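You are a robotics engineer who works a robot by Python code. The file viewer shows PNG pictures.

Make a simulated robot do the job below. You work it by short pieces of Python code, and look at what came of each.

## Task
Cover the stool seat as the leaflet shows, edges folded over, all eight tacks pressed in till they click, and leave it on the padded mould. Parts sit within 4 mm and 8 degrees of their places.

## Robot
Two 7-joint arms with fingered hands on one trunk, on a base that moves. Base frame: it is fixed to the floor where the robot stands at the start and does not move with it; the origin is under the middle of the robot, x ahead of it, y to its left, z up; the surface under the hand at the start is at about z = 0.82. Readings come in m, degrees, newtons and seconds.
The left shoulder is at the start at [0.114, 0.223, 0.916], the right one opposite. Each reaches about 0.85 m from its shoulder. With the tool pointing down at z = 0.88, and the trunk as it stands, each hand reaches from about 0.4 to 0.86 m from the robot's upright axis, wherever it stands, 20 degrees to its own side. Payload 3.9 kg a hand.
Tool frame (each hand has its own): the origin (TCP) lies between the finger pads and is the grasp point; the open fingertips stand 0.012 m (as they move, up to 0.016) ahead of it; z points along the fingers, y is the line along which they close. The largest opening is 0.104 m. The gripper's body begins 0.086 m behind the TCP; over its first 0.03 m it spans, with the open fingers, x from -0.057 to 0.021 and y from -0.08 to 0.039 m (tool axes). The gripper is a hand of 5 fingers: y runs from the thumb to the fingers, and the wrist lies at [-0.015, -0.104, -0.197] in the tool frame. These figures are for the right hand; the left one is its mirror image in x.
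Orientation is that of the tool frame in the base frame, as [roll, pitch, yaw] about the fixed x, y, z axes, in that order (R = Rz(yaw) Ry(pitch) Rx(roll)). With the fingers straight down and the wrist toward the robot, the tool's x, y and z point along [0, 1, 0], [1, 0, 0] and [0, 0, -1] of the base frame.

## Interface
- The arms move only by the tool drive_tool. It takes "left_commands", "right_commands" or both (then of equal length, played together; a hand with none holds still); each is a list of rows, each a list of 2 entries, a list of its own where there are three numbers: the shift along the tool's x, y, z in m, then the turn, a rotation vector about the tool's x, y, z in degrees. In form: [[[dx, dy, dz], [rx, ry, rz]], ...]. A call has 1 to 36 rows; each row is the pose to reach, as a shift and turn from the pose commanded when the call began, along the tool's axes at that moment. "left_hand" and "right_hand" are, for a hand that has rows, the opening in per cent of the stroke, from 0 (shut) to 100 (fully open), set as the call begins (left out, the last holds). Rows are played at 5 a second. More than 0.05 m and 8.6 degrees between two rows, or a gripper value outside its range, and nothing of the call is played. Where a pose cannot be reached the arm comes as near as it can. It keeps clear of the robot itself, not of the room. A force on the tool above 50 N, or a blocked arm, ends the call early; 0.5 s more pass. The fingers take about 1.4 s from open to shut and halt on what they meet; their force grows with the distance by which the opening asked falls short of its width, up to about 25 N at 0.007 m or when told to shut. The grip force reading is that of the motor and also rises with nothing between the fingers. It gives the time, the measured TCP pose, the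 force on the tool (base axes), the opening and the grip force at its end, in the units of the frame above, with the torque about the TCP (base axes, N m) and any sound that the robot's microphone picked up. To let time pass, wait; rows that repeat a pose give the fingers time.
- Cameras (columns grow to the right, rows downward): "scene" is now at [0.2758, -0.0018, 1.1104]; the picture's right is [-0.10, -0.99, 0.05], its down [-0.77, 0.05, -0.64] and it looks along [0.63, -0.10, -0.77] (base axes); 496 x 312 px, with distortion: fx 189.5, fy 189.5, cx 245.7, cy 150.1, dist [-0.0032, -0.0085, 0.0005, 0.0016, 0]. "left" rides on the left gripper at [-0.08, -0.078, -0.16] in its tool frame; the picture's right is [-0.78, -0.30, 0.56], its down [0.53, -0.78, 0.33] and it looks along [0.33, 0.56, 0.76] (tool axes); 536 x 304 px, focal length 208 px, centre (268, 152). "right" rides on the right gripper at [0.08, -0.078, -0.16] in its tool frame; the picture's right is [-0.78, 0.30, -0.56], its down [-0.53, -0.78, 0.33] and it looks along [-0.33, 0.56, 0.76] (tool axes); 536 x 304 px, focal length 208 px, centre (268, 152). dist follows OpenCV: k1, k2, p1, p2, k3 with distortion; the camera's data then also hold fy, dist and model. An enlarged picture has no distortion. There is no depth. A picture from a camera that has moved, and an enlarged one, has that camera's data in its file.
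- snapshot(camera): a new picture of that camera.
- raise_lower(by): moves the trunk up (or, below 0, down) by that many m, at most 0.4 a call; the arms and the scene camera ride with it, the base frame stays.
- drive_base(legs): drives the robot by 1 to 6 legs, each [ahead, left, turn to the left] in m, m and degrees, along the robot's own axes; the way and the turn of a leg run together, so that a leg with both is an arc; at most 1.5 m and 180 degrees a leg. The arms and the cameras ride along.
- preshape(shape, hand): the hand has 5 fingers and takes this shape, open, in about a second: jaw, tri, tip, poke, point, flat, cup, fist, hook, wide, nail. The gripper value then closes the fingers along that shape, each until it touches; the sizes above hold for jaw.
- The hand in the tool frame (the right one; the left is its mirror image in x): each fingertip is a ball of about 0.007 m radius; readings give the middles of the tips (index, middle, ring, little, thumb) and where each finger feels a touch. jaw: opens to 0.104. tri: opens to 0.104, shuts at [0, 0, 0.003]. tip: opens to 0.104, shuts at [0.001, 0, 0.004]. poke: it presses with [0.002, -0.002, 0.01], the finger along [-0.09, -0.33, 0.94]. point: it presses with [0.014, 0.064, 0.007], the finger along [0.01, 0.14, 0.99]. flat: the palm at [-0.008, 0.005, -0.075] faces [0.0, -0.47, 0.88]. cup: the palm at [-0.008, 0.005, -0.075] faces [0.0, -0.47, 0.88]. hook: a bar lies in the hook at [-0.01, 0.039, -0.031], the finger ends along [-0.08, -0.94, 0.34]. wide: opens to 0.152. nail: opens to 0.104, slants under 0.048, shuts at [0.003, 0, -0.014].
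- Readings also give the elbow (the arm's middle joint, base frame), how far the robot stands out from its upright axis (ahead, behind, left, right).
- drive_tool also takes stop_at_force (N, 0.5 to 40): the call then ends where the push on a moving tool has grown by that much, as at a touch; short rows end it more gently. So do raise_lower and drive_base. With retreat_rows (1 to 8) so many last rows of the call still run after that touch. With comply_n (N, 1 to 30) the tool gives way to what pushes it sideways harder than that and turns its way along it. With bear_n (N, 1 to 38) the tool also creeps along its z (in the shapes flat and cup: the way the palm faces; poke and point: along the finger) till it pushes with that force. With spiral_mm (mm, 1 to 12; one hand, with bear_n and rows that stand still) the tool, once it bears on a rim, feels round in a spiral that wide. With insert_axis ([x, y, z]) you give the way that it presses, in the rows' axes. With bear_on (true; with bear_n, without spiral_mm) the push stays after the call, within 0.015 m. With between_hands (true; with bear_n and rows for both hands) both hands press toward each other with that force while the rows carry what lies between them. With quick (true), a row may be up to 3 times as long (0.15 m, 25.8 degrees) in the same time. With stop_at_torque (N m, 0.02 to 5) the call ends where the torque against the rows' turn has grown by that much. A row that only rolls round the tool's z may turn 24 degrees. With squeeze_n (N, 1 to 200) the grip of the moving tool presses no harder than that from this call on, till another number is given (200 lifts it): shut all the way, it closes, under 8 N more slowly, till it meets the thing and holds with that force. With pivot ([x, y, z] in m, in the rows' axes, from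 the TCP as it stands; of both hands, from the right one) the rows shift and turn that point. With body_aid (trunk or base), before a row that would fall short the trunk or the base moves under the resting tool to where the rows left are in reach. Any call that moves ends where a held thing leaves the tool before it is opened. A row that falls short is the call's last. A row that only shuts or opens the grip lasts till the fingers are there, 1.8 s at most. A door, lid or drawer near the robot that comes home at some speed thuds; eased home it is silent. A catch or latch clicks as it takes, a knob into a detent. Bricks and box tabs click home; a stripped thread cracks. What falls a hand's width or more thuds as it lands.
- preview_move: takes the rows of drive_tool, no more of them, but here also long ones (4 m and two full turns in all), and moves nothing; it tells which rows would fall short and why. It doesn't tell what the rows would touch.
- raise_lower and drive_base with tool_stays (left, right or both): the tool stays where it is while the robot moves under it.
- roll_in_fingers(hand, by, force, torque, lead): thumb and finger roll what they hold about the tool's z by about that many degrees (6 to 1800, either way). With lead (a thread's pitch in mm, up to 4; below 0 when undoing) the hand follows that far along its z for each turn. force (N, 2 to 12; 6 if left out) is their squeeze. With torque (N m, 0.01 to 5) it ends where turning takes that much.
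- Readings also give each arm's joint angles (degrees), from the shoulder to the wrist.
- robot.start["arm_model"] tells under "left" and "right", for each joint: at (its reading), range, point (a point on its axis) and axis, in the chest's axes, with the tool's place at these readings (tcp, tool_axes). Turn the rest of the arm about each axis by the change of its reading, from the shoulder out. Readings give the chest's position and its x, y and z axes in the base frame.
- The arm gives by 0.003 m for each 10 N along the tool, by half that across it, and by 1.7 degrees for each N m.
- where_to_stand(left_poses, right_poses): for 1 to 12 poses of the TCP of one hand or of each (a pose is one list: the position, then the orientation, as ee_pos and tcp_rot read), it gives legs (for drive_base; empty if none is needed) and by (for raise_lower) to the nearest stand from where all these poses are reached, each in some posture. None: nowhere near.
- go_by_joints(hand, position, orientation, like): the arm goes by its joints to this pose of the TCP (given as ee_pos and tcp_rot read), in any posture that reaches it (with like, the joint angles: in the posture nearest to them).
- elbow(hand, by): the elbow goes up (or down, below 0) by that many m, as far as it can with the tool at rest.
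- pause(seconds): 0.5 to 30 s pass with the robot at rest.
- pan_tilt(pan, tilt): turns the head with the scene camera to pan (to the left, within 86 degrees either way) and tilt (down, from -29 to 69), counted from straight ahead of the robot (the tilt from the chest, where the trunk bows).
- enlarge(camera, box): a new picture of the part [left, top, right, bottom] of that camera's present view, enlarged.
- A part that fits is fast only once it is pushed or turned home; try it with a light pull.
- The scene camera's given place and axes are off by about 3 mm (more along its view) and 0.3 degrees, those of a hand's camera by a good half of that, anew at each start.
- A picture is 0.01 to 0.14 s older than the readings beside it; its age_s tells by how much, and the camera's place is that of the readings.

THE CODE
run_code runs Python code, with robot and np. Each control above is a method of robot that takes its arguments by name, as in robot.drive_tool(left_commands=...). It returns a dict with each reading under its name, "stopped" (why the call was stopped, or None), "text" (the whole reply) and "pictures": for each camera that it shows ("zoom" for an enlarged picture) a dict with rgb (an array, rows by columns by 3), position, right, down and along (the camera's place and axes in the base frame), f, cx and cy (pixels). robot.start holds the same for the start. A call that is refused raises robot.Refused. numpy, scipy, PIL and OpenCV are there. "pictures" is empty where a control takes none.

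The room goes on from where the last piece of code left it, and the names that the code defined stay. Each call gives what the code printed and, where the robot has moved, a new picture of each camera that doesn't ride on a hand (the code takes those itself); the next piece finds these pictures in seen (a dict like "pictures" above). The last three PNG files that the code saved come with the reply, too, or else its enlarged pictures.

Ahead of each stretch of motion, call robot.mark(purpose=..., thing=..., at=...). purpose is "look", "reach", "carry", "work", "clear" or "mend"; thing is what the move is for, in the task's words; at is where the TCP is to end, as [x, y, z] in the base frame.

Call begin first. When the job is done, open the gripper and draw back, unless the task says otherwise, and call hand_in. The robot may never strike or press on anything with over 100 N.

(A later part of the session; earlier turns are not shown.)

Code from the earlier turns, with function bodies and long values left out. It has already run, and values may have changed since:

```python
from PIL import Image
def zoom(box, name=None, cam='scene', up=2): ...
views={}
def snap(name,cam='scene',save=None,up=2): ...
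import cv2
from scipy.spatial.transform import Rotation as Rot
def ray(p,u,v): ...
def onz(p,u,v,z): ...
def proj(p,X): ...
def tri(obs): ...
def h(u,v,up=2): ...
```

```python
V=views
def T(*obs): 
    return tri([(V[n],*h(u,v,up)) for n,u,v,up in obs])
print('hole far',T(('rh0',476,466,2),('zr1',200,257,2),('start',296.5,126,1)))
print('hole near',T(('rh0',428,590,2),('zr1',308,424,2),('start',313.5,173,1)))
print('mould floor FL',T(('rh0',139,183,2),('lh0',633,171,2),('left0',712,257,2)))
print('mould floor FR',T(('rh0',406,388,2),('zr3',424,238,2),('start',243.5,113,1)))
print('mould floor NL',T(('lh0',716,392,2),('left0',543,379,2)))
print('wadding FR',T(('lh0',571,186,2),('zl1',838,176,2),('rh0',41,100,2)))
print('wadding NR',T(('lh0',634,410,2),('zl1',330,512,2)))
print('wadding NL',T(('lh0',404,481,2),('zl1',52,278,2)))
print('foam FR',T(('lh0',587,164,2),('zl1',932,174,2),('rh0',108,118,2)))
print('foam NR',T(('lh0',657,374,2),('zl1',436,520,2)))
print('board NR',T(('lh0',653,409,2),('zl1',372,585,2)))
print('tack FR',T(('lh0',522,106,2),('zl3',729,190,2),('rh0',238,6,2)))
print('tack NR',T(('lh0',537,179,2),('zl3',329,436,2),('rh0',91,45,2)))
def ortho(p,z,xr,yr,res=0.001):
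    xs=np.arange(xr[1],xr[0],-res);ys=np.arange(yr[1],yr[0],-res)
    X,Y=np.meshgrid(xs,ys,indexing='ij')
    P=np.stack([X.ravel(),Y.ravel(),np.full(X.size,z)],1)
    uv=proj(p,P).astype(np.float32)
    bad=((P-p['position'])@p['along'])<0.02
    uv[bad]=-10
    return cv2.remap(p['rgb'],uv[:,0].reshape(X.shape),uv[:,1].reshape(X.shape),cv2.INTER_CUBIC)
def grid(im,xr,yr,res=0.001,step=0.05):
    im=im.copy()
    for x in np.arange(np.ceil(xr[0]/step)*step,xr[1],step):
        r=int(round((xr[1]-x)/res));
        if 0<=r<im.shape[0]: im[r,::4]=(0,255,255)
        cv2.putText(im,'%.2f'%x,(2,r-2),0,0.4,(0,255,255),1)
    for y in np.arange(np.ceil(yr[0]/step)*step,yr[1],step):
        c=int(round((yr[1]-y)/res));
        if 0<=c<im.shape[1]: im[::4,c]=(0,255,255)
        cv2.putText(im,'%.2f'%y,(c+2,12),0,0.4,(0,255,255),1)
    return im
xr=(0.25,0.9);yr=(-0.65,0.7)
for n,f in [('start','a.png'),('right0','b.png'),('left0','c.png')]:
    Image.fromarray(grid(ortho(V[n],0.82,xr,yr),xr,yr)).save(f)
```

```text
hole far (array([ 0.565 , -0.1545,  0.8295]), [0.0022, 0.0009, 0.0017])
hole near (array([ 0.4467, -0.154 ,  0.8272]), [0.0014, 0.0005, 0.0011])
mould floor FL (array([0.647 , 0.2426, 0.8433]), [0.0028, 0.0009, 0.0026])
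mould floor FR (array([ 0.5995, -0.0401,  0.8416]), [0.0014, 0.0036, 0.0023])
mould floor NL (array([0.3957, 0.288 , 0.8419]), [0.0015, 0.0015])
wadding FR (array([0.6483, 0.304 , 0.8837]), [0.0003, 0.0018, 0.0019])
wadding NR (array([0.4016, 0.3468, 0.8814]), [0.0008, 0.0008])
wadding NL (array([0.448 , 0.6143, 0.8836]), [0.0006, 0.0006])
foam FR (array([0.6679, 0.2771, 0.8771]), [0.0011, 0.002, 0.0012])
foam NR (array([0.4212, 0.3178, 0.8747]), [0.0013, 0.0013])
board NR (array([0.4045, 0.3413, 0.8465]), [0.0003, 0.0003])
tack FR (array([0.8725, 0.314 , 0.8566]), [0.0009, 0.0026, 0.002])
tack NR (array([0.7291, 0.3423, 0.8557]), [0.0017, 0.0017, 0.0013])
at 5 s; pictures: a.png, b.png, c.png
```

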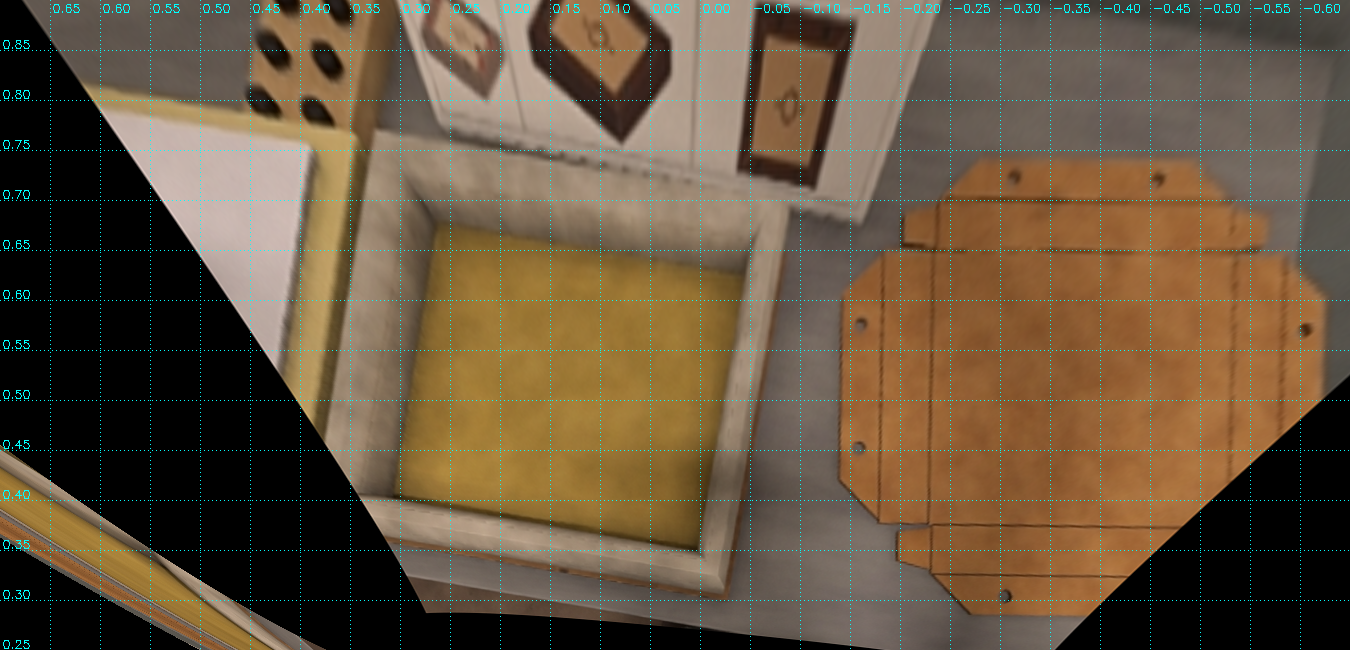

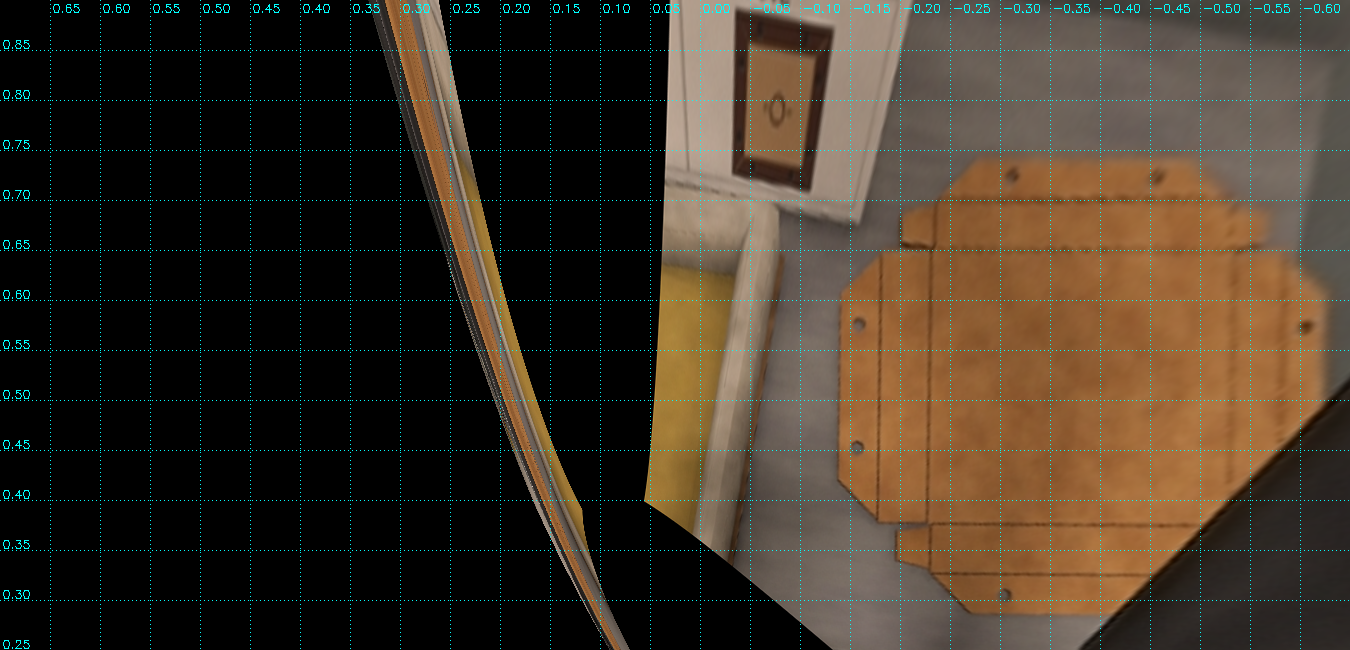

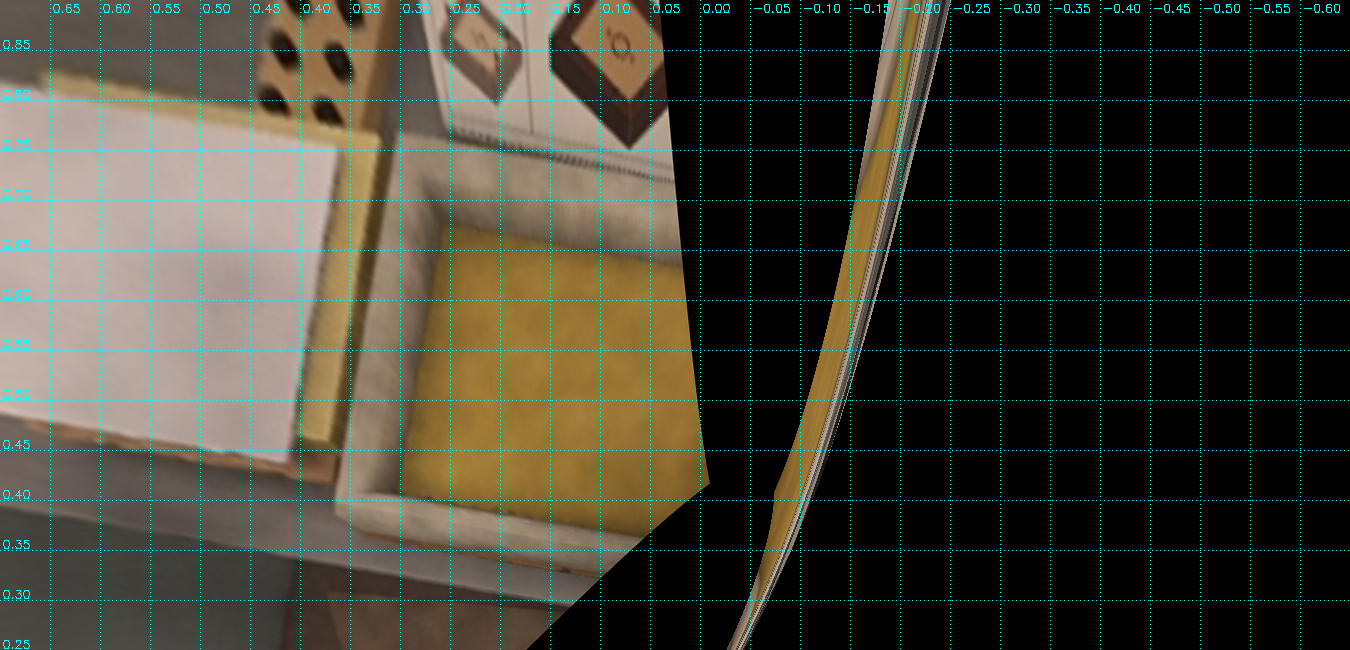

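```python
robot.mark(purpose="look", thing="cover and padded mould", at=[0.5477,-0.0381,1.36])
r=robot.raise_lower(by=0.25)
print(r['text'])
snap('right1',save='a.png')
print({kk:v for kk,v in views['right1'].items() if kk!='rgb'})
snap('lh1','left',save='b.png')
snap('rh1','right',save='c.png')
```

```text
clock: 8.8
left_ee_pos: [0.3833, 0.3313, 1.3007]
left_tcp_rot: [179.9, -0.5, 90.1]
left_force: [0.6, 0.2, 0.0]
left_torque: [0.02, 0.03, 0.02]
left_width: 0.1039
left_grip_force: 0.1
left_shape: jaw
left_fingertips: [[-0.0052, 0.0581, 0.0026], [0.011, 0.0588, 0.0035], [0.0276, 0.0602, 0.0005], [0.0427, 0.057, -0.0185], [-0.0004, -0.0584, 0.0016]]
left_joint angles: [109.4, 60.8, -48.5, 107.0, 87.2, -116.5, 41.7]
left_elbow: [0.1783, 0.5044, 1.2657]
right_ee_pos: [0.549, -0.0381, 1.362]
right_tcp_rot: [-179.9, 0.0, 89.9]
right_force: [-0.5, -0.1, 0.4]
right_torque: [0.01, 0.03, 0.02]
right_width: 0.1035
right_grip_force: 0.0
right_shape: jaw
right_fingertips: [[0.006, 0.0585, 0.0034], [-0.0107, 0.0591, 0.0041], [-0.028, 0.0591, -0.0006], [-0.0427, 0.0575, -0.0185], [0.0004, -0.0595, 0.0015]]
right_joint angles: [127.1, 10.2, -78.8, 55.8, -97.2, 98.0, -134.6]
right_elbow: [0.2813, -0.263, 1.3891]
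trunk travel left (down, up): [-0.315, 0.077]
robot x, y, heading: [-0.0022, -0.0026, -0.1]
stands out: [0.625, 0.355, 0.589, 0.326]
chest position: [-0.0147, 0.0078, 1.1996]
chest axes: [[0.9995, -0.0002, -0.0302], [0.0, 1.0, -0.0073], [0.0302, 0.0073, 0.9995]]
head pan, tilt: [-45.0, 24.9]
{'position': array([ 0.0778, -0.0547,  1.4432]), 'right': array([-0.7074, -0.7063,  0.0265]), 'down': array([-0.3248,  0.2915, -0.8998]), 'along': array([ 0.6278, -0.6451, -0.4356]), 'f': 189.5, 'cx': 245.7, 'cy': 150.1, 'fy': 189.5, 'dist': array([-0.0032, -0.0085,  0.0005,  0.0016,  0.    ]), 'model': 'radial', 'age_s': 0.023}
at 9 s; pictures: scene, a.png, b.png, c.png
```

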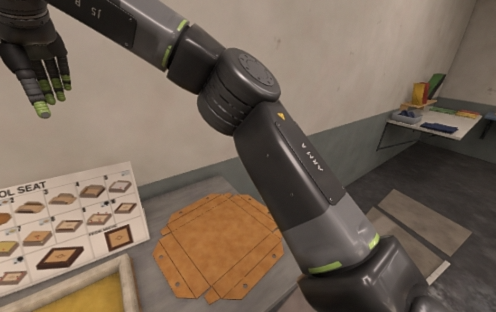

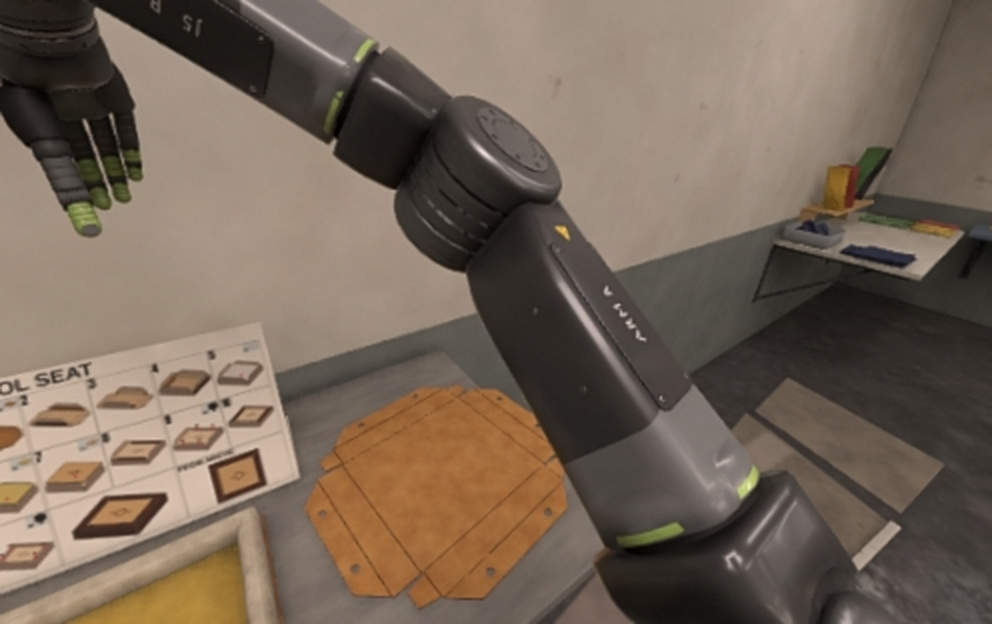

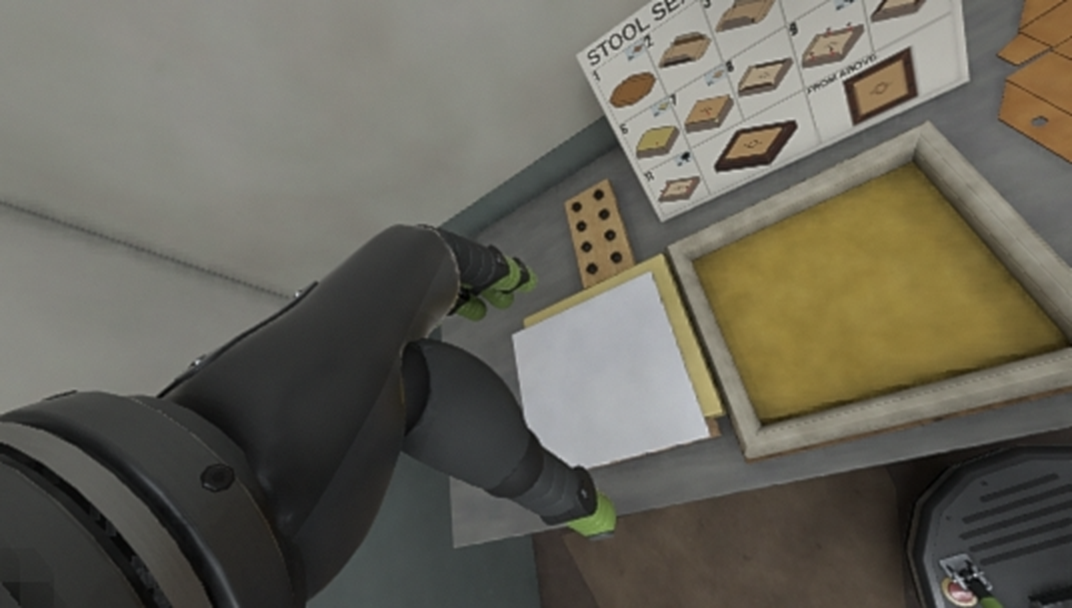

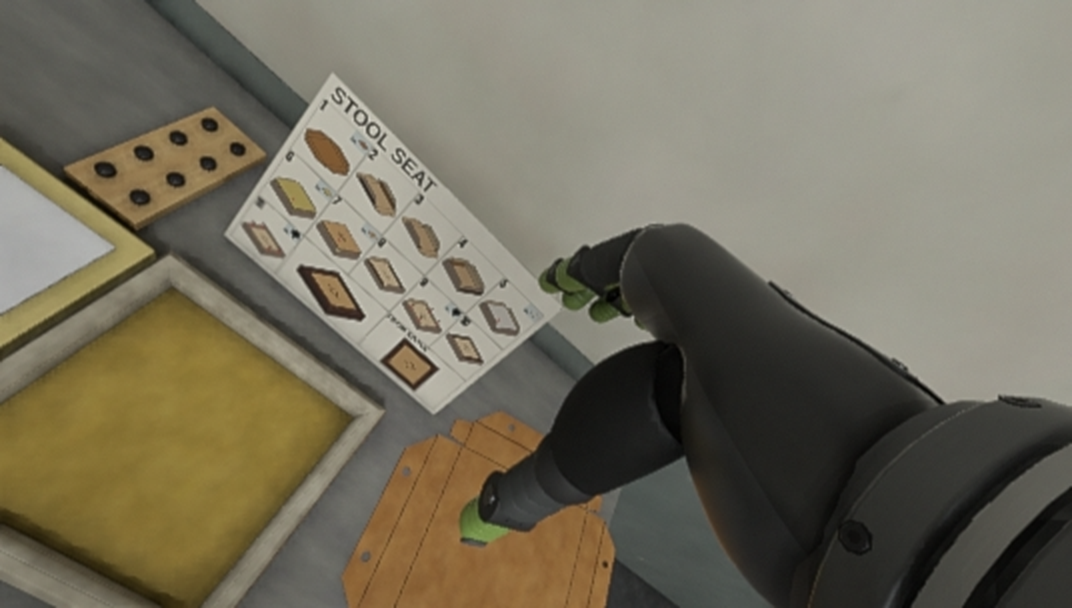

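```python
views['zr4']=zoom([145,180,305,310],'c.png')
r=robot.pan_tilt(pan=0, tilt=52)
snap('top1',save='a.png')
print({kk:v for kk,v in views['top1'].items() if kk!='rgb'})
xr=(0.15,0.95);yr=(-0.7,0.75)
Image.fromarray(grid(ortho(V['top1'],0.826,xr,yr),xr,yr)).save('b.png')
```

```text
{'position': array([0.0862, 0.0103, 1.4022]), 'right': array([-0.0008, -1.    ,  0.0074]), 'down': array([-0.8059, -0.0037, -0.592 ]), 'along': array([ 0.592 , -0.0064, -0.8059]), 'f': 189.5, 'cx': 245.7, 'cy': 150.1, 'fy': 189.5, 'dist': array([-0.0032, -0.0085,  0.0005,  0.0016,  0.    ]), 'model': 'radial', 'age_s': 0.036}
at 10 s; pictures: scene, c.png, a.png, b.png
```

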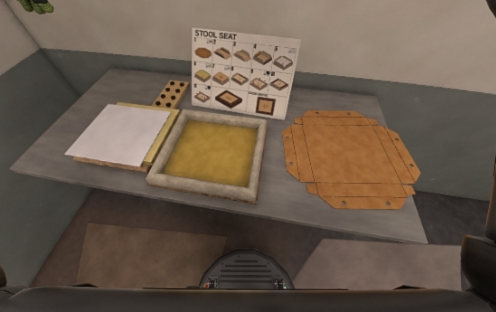

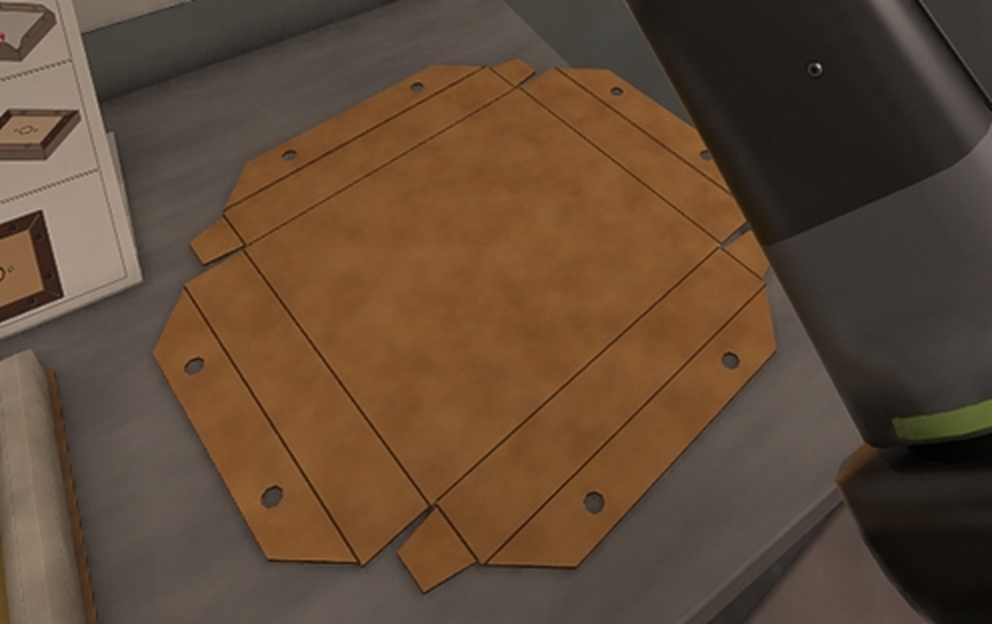

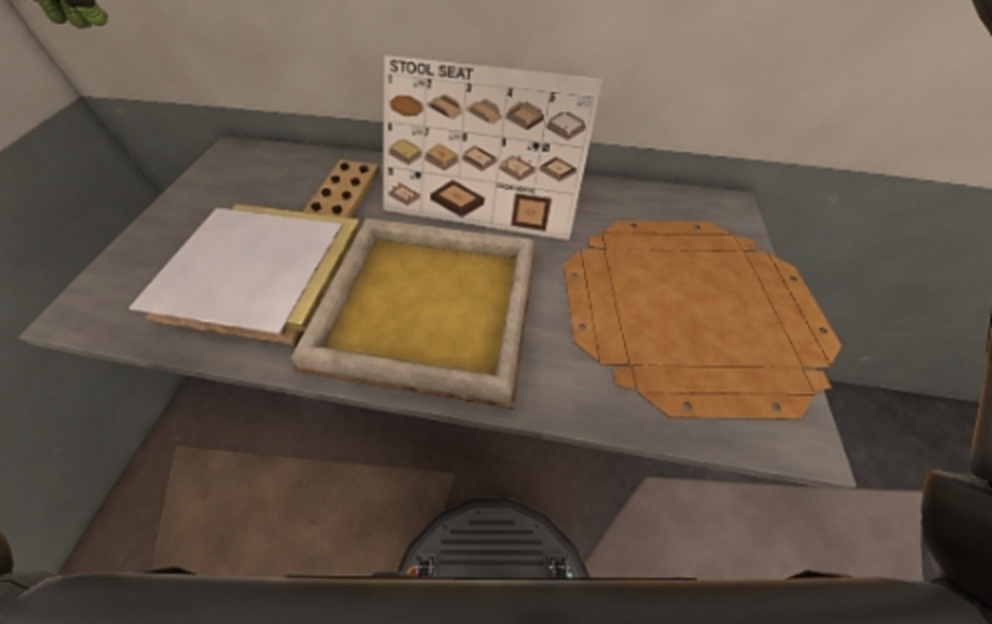

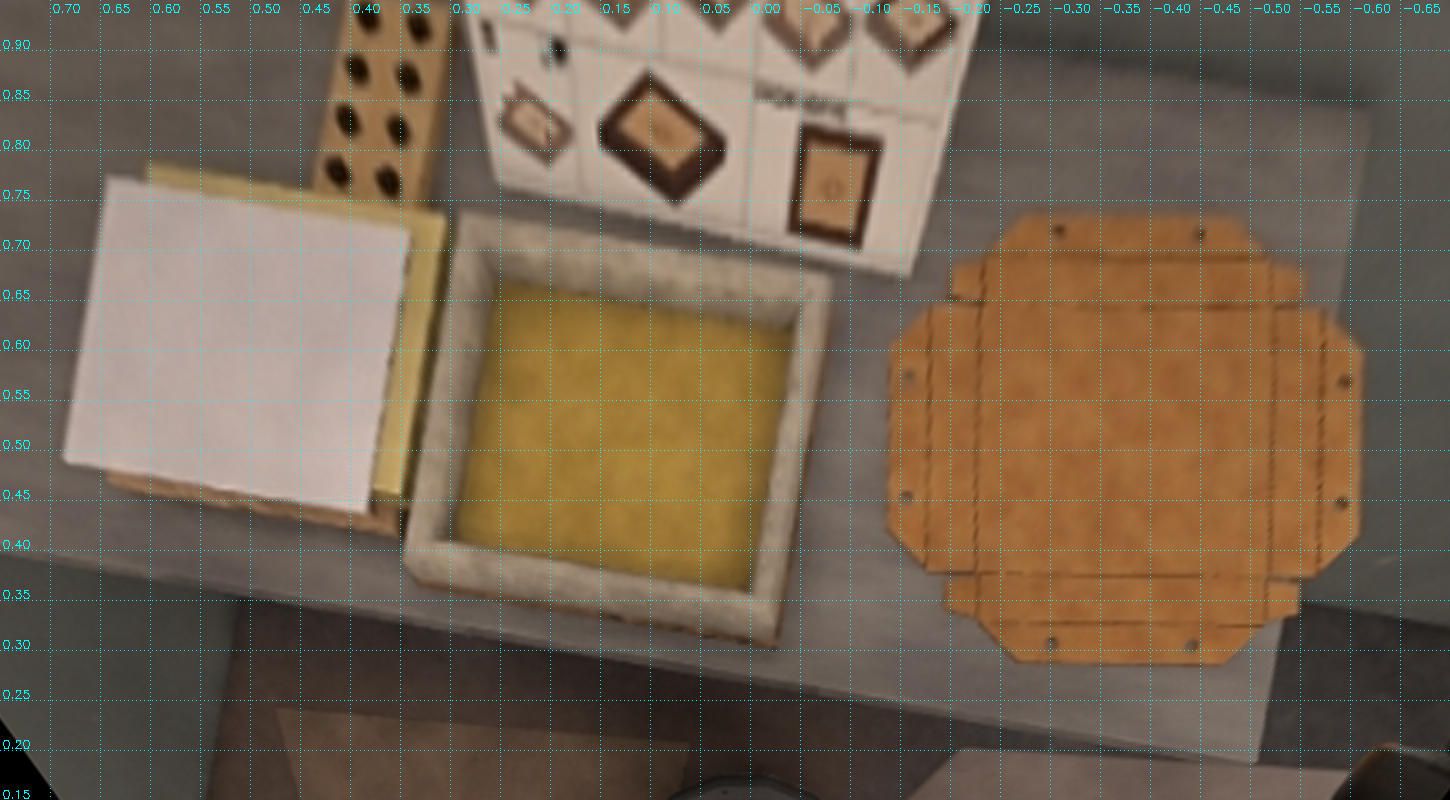

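```python
views['tc']=zoom([270,105,430,215],'a.png'); views['tm']=zoom([135,105,280,207],'b.png'); views['ts']=zoom([58,75,200,175],'c.png')
```

```text
at 10 s; pictures: a.png, b.png, c.png
```

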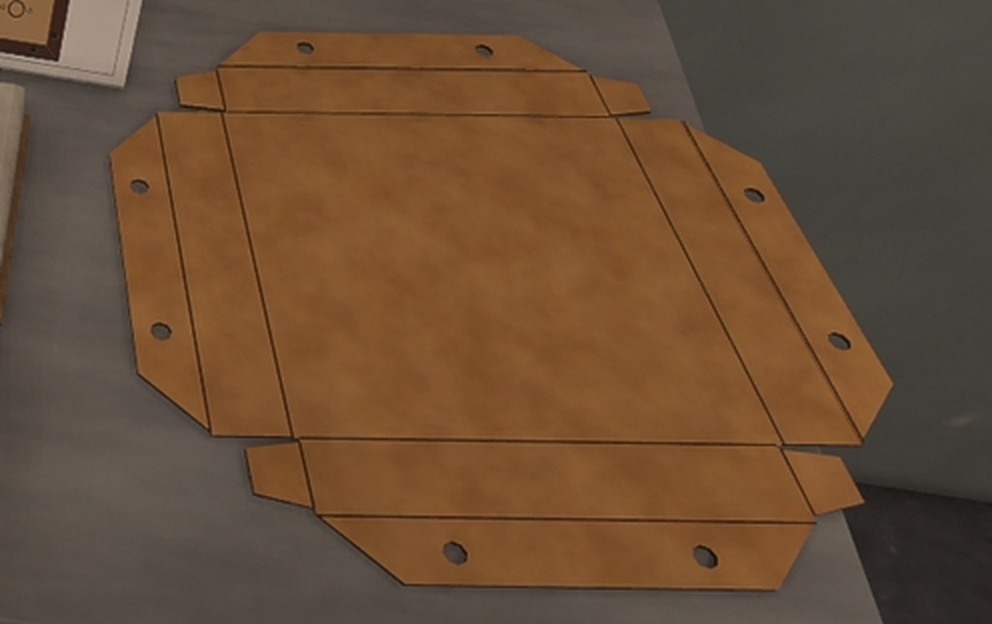

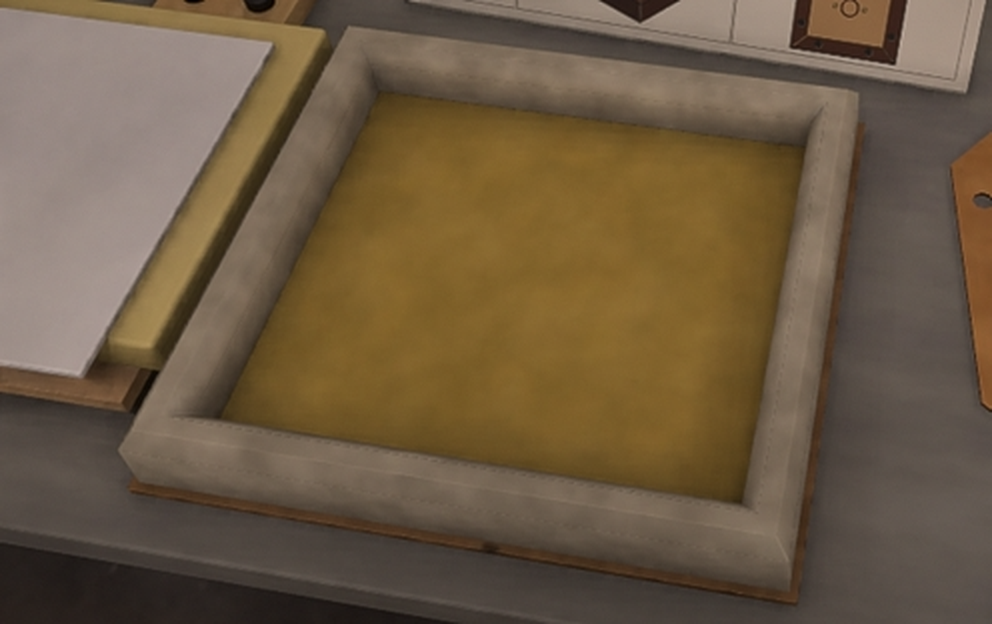

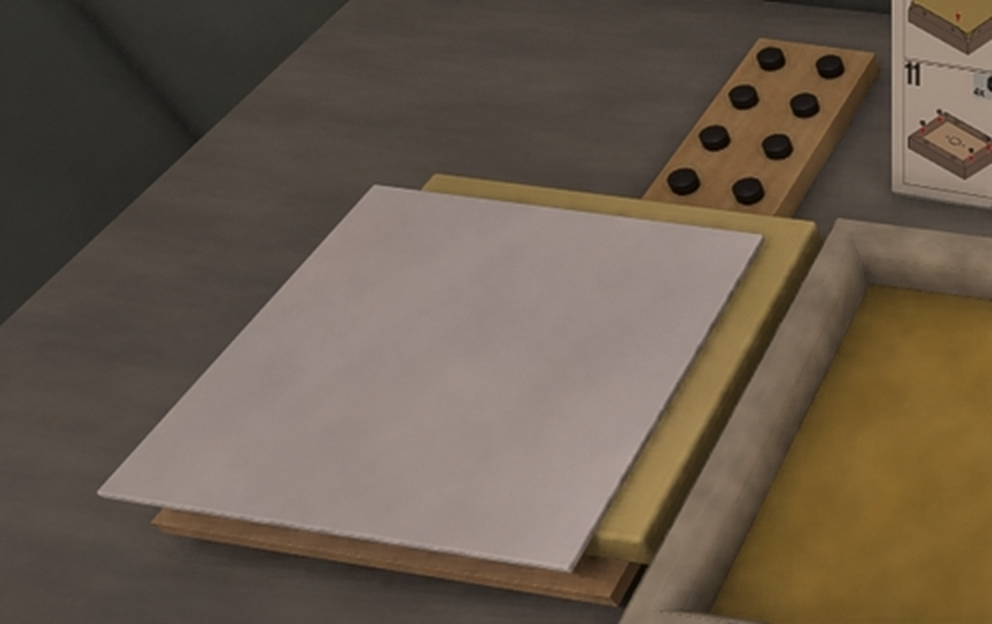

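```python
P={}
def TT(name,*obs):
    X,res=T(*obs);P[name]=X;print(name,X,res)
TT('c_FL',('tc',223,112,2),('zr1',277,151,2),('zr4',245,248,2))
TT('c_FR',('tc',614,116,2),('zr1',619,85,2),('zr4',517,87,2))
TT('c_NL',('tc',296,438,2),('zr1',534,473,2),('zr4',433,504,2))
TT('c_NR',('tc',781,445,2),('zr4',721,245,2))
TT('h_L_far',('tc',139,186,2),('zr1',200,257,2),('zr4',194,365,2),('rh0',476,466,2),('rh1',406,471,2),('lh1',1040,121,2))
TT('h_L_near',('tc',161,331,2),('zr1',308,424,2),('zr4',272,496,2),('rh0',428,590,2),('rh1',366,556,2))
TT('h_N_l',('tc',455,552,2),('zr1',741,507,2),('zr4',594,502,2))
TT('h_R_far',('tc',754,195,2),('zr1',726,116,2),('zr4',616,91,2),('rh1',605,565,2),('rh0',720,589,2))
TT('h_F_l',('tc',305,48,2),('zr1',338,76,2),('zr4',289,155,2),('rh1',512,427,2))
print()
TT('w_FR',('lh0',571,186,2),('zl1',838,176,2),('rh0',41,100,2),('ts',762,235,2),('lh1',651,271,2),('rh1',114,247,2))
TT('w_NR',('lh0',634,410,2),('zl1',330,512,2),('ts',571,568,2),('lh1',710,435,2))
TT('w_NL',('lh0',404,481,2),('zl1',52,278,2),('ts',98,491,2))
TT('w_FL',('zl1',433,68,2),('ts',374,185,2),('lh1',512,335,2))
TT('f_FR',('lh0',587,164,2),('zl1',932,174,2),('rh0',108,118,2),('ts',816,222,2),('lh1',663,254,2))
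TT('f_NR',('lh0',657,374,2),('zl1',436,520,2),('ts',643,543,2),('lh1',721,413,2))
TT('f_FL',('zl1',494,68,2),('ts',434,175,2),('lh1',524,320,2))
TT('b_NR',('lh0',653,409,2),('zl1',372,585,2),('ts',613,594,2),('lh1',719,435,2))
TT('b_NL',('zl1',83,329,2),('ts',151,520,2))
print()
TT('m_floorFL',('rh0',139,183,2),('lh0',633,171,2),('left0',712,257,2),('tm',380,92,2),('rh1',171,286,2))
TT('m_floorFR',('rh0',406,388,2),('lh1',915,162,2),('rh1',355,417,2))
TT('m_topFL',('rh0',134,127,2),('zl3',570,522,2),('tm',349,27,2),('rh1',169,254,2),('lh0',596,153,2))
TT('m_topFR',('rh0',447,379,2),('tm',858,92,2),('zr3',541,97,2),('rh1',383,411,2),('lh1',928,122,2))
TT('m_baseNL',('tm',131,487,2),('lh0',694,450,2),('lh1',746,460,2))
zc=0.827
cp={'FL':(223,112),'FR':(614,116),'NL':(296,438),'NR':(781,445),'Lw_f':(158,113),'Lw_n':(211,435),'Lf_f':(110,156),'Lf_n':(137,374),'Rw_f':(685,122),'Rw_n':(862,443),'Rf_f':(762,163),'Rf_n':(893,383),'Nw_l':(318,515),'Nw_r':(815,522),'Nf_l':(404,584),'Nf_r':(777,589),'Fw_l':(218,67),'Fw_r':(588,71),'Ff_l':(262,32),'Ff_r':(518,35),'tNL1':(245,449),'tNL2':(253,493),'tNR1':(840,458),'tNR2':(864,501),'hLf':(139,186),'hLn':(161,331),'hRf':(754,195),'hRn':(839,341),'hNl':(455,552),'hNr':(705,556),'hFl':(305,48),'hFr':(484,50),'tab_e1':(658,0),'tab_e2':(881,620)}
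C0={k:onz(V['tc'],*h(*v),zc) for k,v in cp.items()}
for k,v in C0.items(): print(k,v)
```

```text
c_FL [ 0.6501 -0.2338  0.8187] [0.0011, 0.0003, 0.0011]
c_FR [ 0.6367 -0.521   0.8297] [0.0017, 0.0023, 0.0006]
c_NL [ 0.376  -0.2282  0.8225] [0.0012, 0.0015, 0.0003]
c_NR [ 0.3758 -0.5256  0.8172] [0.0003, 0.0003]
h_L_far [ 0.5673 -0.156   0.8285] [0.0025, 0.0014, 0.0025, 0.0037, 0.0029, 0.0018]
h_L_near [ 0.4484 -0.155   0.8268] [0.0023, 0.0009, 0.0021, 0.0027, 0.0015]
h_N_l [ 0.3046 -0.3016  0.8247] [0.0011, 0.0013, 0.0004]
h_R_far [ 0.5627 -0.5885  0.8283] [0.0019, 0.0008, 0.0028, 0.0021, 0.0031]
h_F_l [ 0.7118 -0.3062  0.8268] [0.0017, 0.0008, 0.0016, 0.0026]

w_FR [0.65   0.3041 0.8847] [0.0021, 0.0026, 0.0024, 0.0022, 0.0031, 0.0038]
w_NR [0.4021 0.3458 0.8823] [0.0019, 0.0002, 0.0005, 0.0016]
w_NL [0.4486 0.6154 0.8835] [0.001, 0.0005, 0.0011]
w_FL [0.6986 0.5728 0.8851] [0.0008, 0.0011, 0.0009]
f_FR [0.6676 0.2752 0.8794] [0.0034, 0.0015, 0.0021, 0.0031, 0.0025]
f_NR [0.4229 0.3192 0.8729] [0.0022, 0.0008, 0.0014, 0.0014]
f_FL [0.7152 0.542  0.8798] [0.0009, 0.0014, 0.0008]
b_NR [0.4047 0.3401 0.8483] [0.0013, 0.0008, 0.0021, 0.0003]
b_NL [0.4526 0.6148 0.8496] [0.0008, 0.0008]

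m_floorFL [0.6502 0.2448 0.8418] [0.0027, 0.0029, 0.0037, 0.0016, 0.0052]
m_floorFR [ 0.6024 -0.0435  0.839 ] [0.002, 0.003, 0.003]
m_topFL [0.6769 0.2639 0.8747] [0.0026, 0.0021, 0.003, 0.0035, 0.0017]
m_topFR [ 0.6235 -0.0734  0.8679] [0.0047, 0.0045, 0.0029, 0.0031, 0.0011]
m_baseNL [0.3649 0.3299 0.8288] [0.0012, 0.0014, 0.0023]
FL [ 0.6437 -0.2308  0.827 ]
FR [ 0.6414 -0.5234  0.827 ]
NL [ 0.375  -0.2269  0.827 ]
NR [ 0.3712 -0.5166  0.827 ]
Lw_f [ 0.6423 -0.182   0.827 ]
Lw_n [ 0.3768 -0.1763  0.827 ]
Lf_f [ 0.5993 -0.1412  0.827 ]
Lf_n [ 0.4186 -0.1374  0.827 ]
Rw_f [ 0.6356 -0.5743  0.827 ]
Rw_n [ 0.3727 -0.5661  0.827 ]
Rf_f [ 0.5953 -0.6126  0.827 ]
Rf_n [ 0.4138 -0.6075  0.827 ]
Nw_l [ 0.3265 -0.229   0.827 ]
Nw_r [ 0.323  -0.5125  0.827 ]
Nf_l [ 0.2868 -0.2671  0.827 ]
Nf_r [ 0.2843 -0.4719  0.827 ]
Fw_l [ 0.6917 -0.2354  0.827 ]
Fw_r [ 0.6893 -0.5222  0.827 ]
Ff_l [ 0.7318 -0.2776  0.827 ]
Ff_r [ 0.7298 -0.4816  0.827 ]
tNL1 [ 0.3677 -0.195   0.827 ]
tNL2 [ 0.3399 -0.1944  0.827 ]
tNR1 [ 0.3629 -0.5477  0.827 ]
tNR2 [ 0.3358 -0.5475  0.827 ]
hLf [ 0.5711 -0.1585  0.827 ]
hLn [ 0.4502 -0.1568  0.827 ]
hRf [ 0.5652 -0.5925  0.827 ]
hRn [ 0.4444 -0.5897  0.827 ]
hNl [ 0.3049 -0.3008  0.827 ]
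hNr [ 0.3029 -0.4404  0.827 ]
hFl [ 0.7135 -0.3078  0.827 ]
hFr [ 0.7123 -0.4488  0.827 ]
tab_e1 [ 0.7729 -0.6118  0.827 ]
tab_e2 [ 0.2675 -0.5201  0.827 ]
at 10 s; pictures: none, as the robot has not moved
```

```python
from scipy.optimize import least_squares
from scipy.spatial.transform import Slerp
AM=robot.start['arm_model']
S=dict(r)   # last readings
def upd(r):
    global S
    for k,v in r.items():
        if k!='pictures': S[k]=v
    return r
def Rm(rpy): return Rot.from_euler('xyz',rpy,degrees=True).as_matrix()
def rpy(R): return Rot.from_matrix(R).as_euler('xyz',degrees=True)
def RV(ax,deg): 
    ax=np.array(ax,float); return Rot.from_rotvec(ax/np.linalg.norm(ax)*np.radians(deg)).as_matrix()
def pose(hd): return np.array(S[hd+'_ee_pos'],float),Rm(S[hd+'_tcp_rot'])
RD=np.array([[0,1,0],[1,0,0],[0,0,-1.]])
def Rdown(yaw=0,pitch=0,roll=0):
    # yaw about world z; pitch>0: tool z leans toward tool +y (fingers point ahead, wrist low); roll about tool y
    return RV([0,0,1],yaw)@RD@RV([1,0,0],-pitch)@RV([0,1,0],roll)
def fk(hd,q):
    m=AM[hd];R=np.eye(3);t=np.zeros(3);pts=[]
    for i in range(7):
        p0=np.array(m['point'][i]);Ri=RV(m['axis'][i],q[i]-m['at'][i])
        pts.append(R@p0+t)
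        t=R@(p0-Ri@p0)+t;R=R@Ri
    return R@np.array(m['tcp'])+t,R@np.array(m['tool_axes']).T,np.array(pts)
def chest(): return np.array(S['chest position']),np.array(S['chest axes']).T
c,Rc=chest()
for hd in ('left','right'):
    p_,R_,pts=fk(hd,S[hd+'_joint angles'])
    print(hd,c+Rc@p_,rpy(Rc@R_),S[hd+'_ee_pos'],c+Rc@pts[3],S[hd+'_elbow'])
    print(np.linalg.norm(pts[3]-pts[1]),np.linalg.norm(pts[5]-pts[3]))
print(S['chest axes'], S.keys())
print(Rdown(0,30))
import importlib.util
print([m for m in ('mujoco','numba','matplotlib','skimage') if importlib.util.find_spec(m)])
```

```text
left [0.3729 0.3235 1.3022] [179.515   -0.7112  90.2573] [0.3819, 0.3313, 1.3012] [0.1765 0.5035 1.2631] [0.1783, 0.5044, 1.2657]
0.3282410495233373 0.303081011176066
right [ 0.5401 -0.0451  1.3646] [179.5726  -0.4048  90.0362] [0.5482, -0.0382, 1.3641] [ 0.2798 -0.2597  1.3913] [0.2799, -0.2625, 1.3919]
0.32819186990058513 0.3031125110704889
[[0.9996, -0.0002, -0.03], [0.0, 1.0, -0.0074], [0.03, 0.0074, 0.9995]] dict_keys(['stopped', 'text', 'clock', 'left_ee_pos', 'left_tcp_rot', 'left_force', 'left_torque', 'left_width', 'left_grip_force', 'left_shape', 'left_fingertips', 'left_joint angles', 'left_elbow', 'right_ee_pos', 'right_tcp_rot', 'right_force', 'right_torque', 'right_width', 'right_grip_force', 'right_shape', 'right_fingertips', 'right_joint angles', 'right_elbow', 'trunk travel left (down, up)', 'robot x, y, heading', 'stands out', 'chest position', 'chest axes', 'head pan, tilt', 'pictures'])
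[[ 0.     0.866  0.5  ]
 [ 1.     0.     0.   ]
 [ 0.     0.5   -0.866]]
['mujoco']
at 10 s; pictures: none, as the robot has not moved
```

```python
def _rod(a,t):
    K=np.array([[0,-a[2],a[1]],[a[2],0,-a[0]],[-a[1],a[0],0]]);return np.eye(3)+np.sin(t)*K+(1-np.cos(t))*K@K
_M={hd:dict(ax=[np.array(a)/np.linalg.norm(a) for a in AM[hd]['axis']],pt=np.array(AM[hd]['point']),at=np.array(AM[hd]['at']),tcp=np.array(AM[hd]['tcp']),R=np.array(AM[hd]['tool_axes']).T,rg=np.array(AM[hd]['range'])) for hd in ('left','right')}
def fkj(hd,q):
    m=_M[hd];R=np.eye(3);t=np.zeros(3);pts=[];axs=[]
    for i in range(7):
        p0=m['pt'][i];Ri=_rod(m['ax'][i],np.radians(q[i]-m['at'][i]))
        pts.append(R@p0+t);axs.append(R@m['ax'][i])
        t=R@(p0-Ri@p0)+t;R=R@Ri
    p=R@m['tcp']+t;pts=np.array(pts);axs=np.array(axs)
    J=np.vstack([np.cross(axs,p-pts).T,axs.T])
    return p,R@m['R'],pts,J
def chest_at(bx,by,hdg,z=1.2,cx=-0.0125,pitch=1.7):
    Rz=RV([0,0,1],hdg);return np.array([bx,by,z])+Rz@np.array([cx,0.0104,0]),Rz@RV([0,1,0],-pitch)
QN={'left':np.array([30,35,-20,90,0,-20,0.]),'right':np.array([30,35,-20,90,0,20,0.])}
def ik(hd,p,R,ch=None,q0=None,it=150):
    c,Rc=ch if ch is not None else chest()
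    pt=Rc.T@(np.array(p)-c);Rt=Rc.T@R
    rg=_M[hd]['rg'];mid=rg.mean(1);half=(rg[:,1]-rg[:,0])/2
    q=np.array(q0 if q0 is not None else S[hd+'_joint angles'],float)
    for k in range(it):
        pp,RR,pts,J=fkj(hd,q)
        e=np.r_[pt-pp,0.3*Rot.from_matrix(Rt@RR.T).as_rotvec()]
        J=J.copy();J[3:]*=0.3
        Ji=J.T@np.linalg.inv(J@J.T+1e-4*np.eye(6))
        s=(q-mid)/half
        dq=Ji@e+(np.eye(7)-Ji@J)@(-0.15*s**5)*(k<it-10)
        n=np.abs(dq).max()
        if n>0.2: dq*=0.2/n
        q=np.clip(q+np.degrees(dq),rg[:,0],rg[:,1])
        if k>25 and n<1e-4: break
    pp,RR,pts,J=fkj(hd,q)
    err=np.linalg.norm(pt-pp)+0.3*np.linalg.norm(Rot.from_matrix(Rt@RR.T).as_rotvec())
    marg=np.minimum(q-rg[:,0],rg[:,1]-q).min()
    return dict(err=round(err,4),marg=round(marg),q=np.round(q),elbow=np.round(c+Rc@pts[3],2),wrist=np.round(c+Rc@pts[5],2))
ch=chest_at(-0.02,-0.25,0)
for nm,hd,p_,R_ in [('near nail','right',[0.30,-0.37,0.83],Rdown(0)),('near nail45','right',[0.31,-0.48,0.83],Rdown(45)),('far nail','right',[0.71,-0.37,0.83],Rdown(0)),('far nail45','right',[0.70,-0.27,0.83],Rdown(45)),
   ('hold','left',[0.5,-0.3,0.84],Rdown(-45)),('Lwall','left',[0.5,-0.16,0.84],Rdown(-90)),('Rwall','right',[0.5,-0.58,0.84],Rdown(90)),('Rwall2','right',[0.5,-0.58,0.84],Rdown(90,45)),('Rwall3','right',[0.5,-0.58,0.84],Rdown(-90,-70))]:
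    print(nm,ik(hd,p_,R_,ch))
```

```text
near nail {'err': np.float64(0.0002), 'marg': 1, 'q': array([  68.,   42., -113.,  136., -163.,   87.,  -74.]), 'elbow': array([ 0.24, -0.68,  1.1 ]), 'wrist': array([ 0.2 , -0.38,  1.03])}
near nail45 {'err': np.float64(0.0001), 'marg': 13, 'q': array([  61.,   78.,  -99.,  128., -131.,   32., -159.]), 'elbow': array([ 0.08, -0.78,  1.15]), 'wrist': array([ 0.25, -0.56,  1.03])}
far nail {'err': np.float64(0.0033), 'marg': 8, 'q': array([  72.,   -3.,  -95.,   10., -102.,   38., -159.]), 'elbow': array([ 0.31, -0.43,  1.11]), 'wrist': array([ 0.6 , -0.39,  1.03])}
far nail45 {'err': np.float64(0.3011), 'marg': 2, 'q': array([  70.,   -3.,  -74.,   15.,  -88.,   44., -170.]), 'elbow': array([ 0.31, -0.43,  1.1 ]), 'wrist': array([ 0.6 , -0.36,  1.03])}
hold {'err': np.float64(0.0), 'marg': 37, 'q': array([ 56.,  14., -73.,  81.,  47., -57.,  20.]), 'elbow': array([0.28, 0.04, 1.04]), 'wrist': array([ 0.44, -0.22,  1.04])}
Lwall {'err': np.float64(0.0), 'marg': 45, 'q': array([ 55.,  26., -62.,  69.,  90., -70., -60.]), 'elbow': array([0.26, 0.11, 1.05]), 'wrist': array([ 0.51, -0.06,  1.04])}
Rwall {'err': np.float64(0.7005), 'marg': 0, 'q': array([  69.,   25.,  -54.,   10.,  -84.,   89., -172.]), 'elbow': array([ 0.29, -0.59,  1.11]), 'wrist': array([ 0.57, -0.7 ,  1.03])}
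Rwall2 {'err': np.float64(0.7569), 'marg': 0, 'q': array([  55.,   29.,  -17.,    8.,  -71.,  109., -172.]), 'elbow': array([ 0.25, -0.62,  1.05]), 'wrist': array([ 0.49, -0.76,  0.93])}
Rwall3 {'err': np.float64(0.0), 'marg': 39, 'q': array([ 59.,  52., -76.,  53., -65.,  76., -99.]), 'elbow': array([ 0.2 , -0.71,  1.1 ]), 'wrist': array([ 0.48, -0.73,  1.01])}
at 10 s; pictures: none, as the robot has not moved
```

```python
zoom([190,200,496,312],'a.png')
p=V['top1']
for uv in [(490,497),(400,575),(585,570),(645,478),(590,550),(920,492)]:
    print(uv,onz(p,*h(*uv),0.0),onz(p,*h(*uv),0.2))
p=V['right1']
for uv in [(790,378),(942,465),(898,527),(855,568),(745,415),(575,600)]:
    print(uv,onz(p,*h(*uv),0.0))
zoom([0,0,536,304],'b.png',cam='left')
```

```text
(490, 497) [0.3058 0.0067 0.    ] [0.2745 0.0072 0.2   ]
(400, 575) [0.0933 0.277  0.    ] [0.0923 0.239  0.2   ]
(585, 570) [ 0.1064 -0.2808  0.    ] [ 0.1035 -0.2393  0.2   ]
(645, 478) [ 0.3648 -0.5243  0.    ] [ 0.325  -0.4481  0.2   ]
(590, 550) [ 0.1575 -0.3038  0.    ] [ 0.1473 -0.259   0.2   ]
(920, 492) [ 0.3095 -1.4665  0.    ] [ 0.2776 -1.2559  0.2   ]
(790, 378) [ 0.0876 -2.8086  0.    ]
(942, 465) [-0.598  -2.5252 -0.    ]
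(898, 527) [-0.4408 -1.9272  0.    ]
(855, 568) [-0.325  -1.5906  0.    ]
(745, 415) [ 0.1974 -2.2085  0.    ]
(575, 600) [ 0.3494 -0.7726  0.    ]
at 10 s; pictures: a.png, b.png
```

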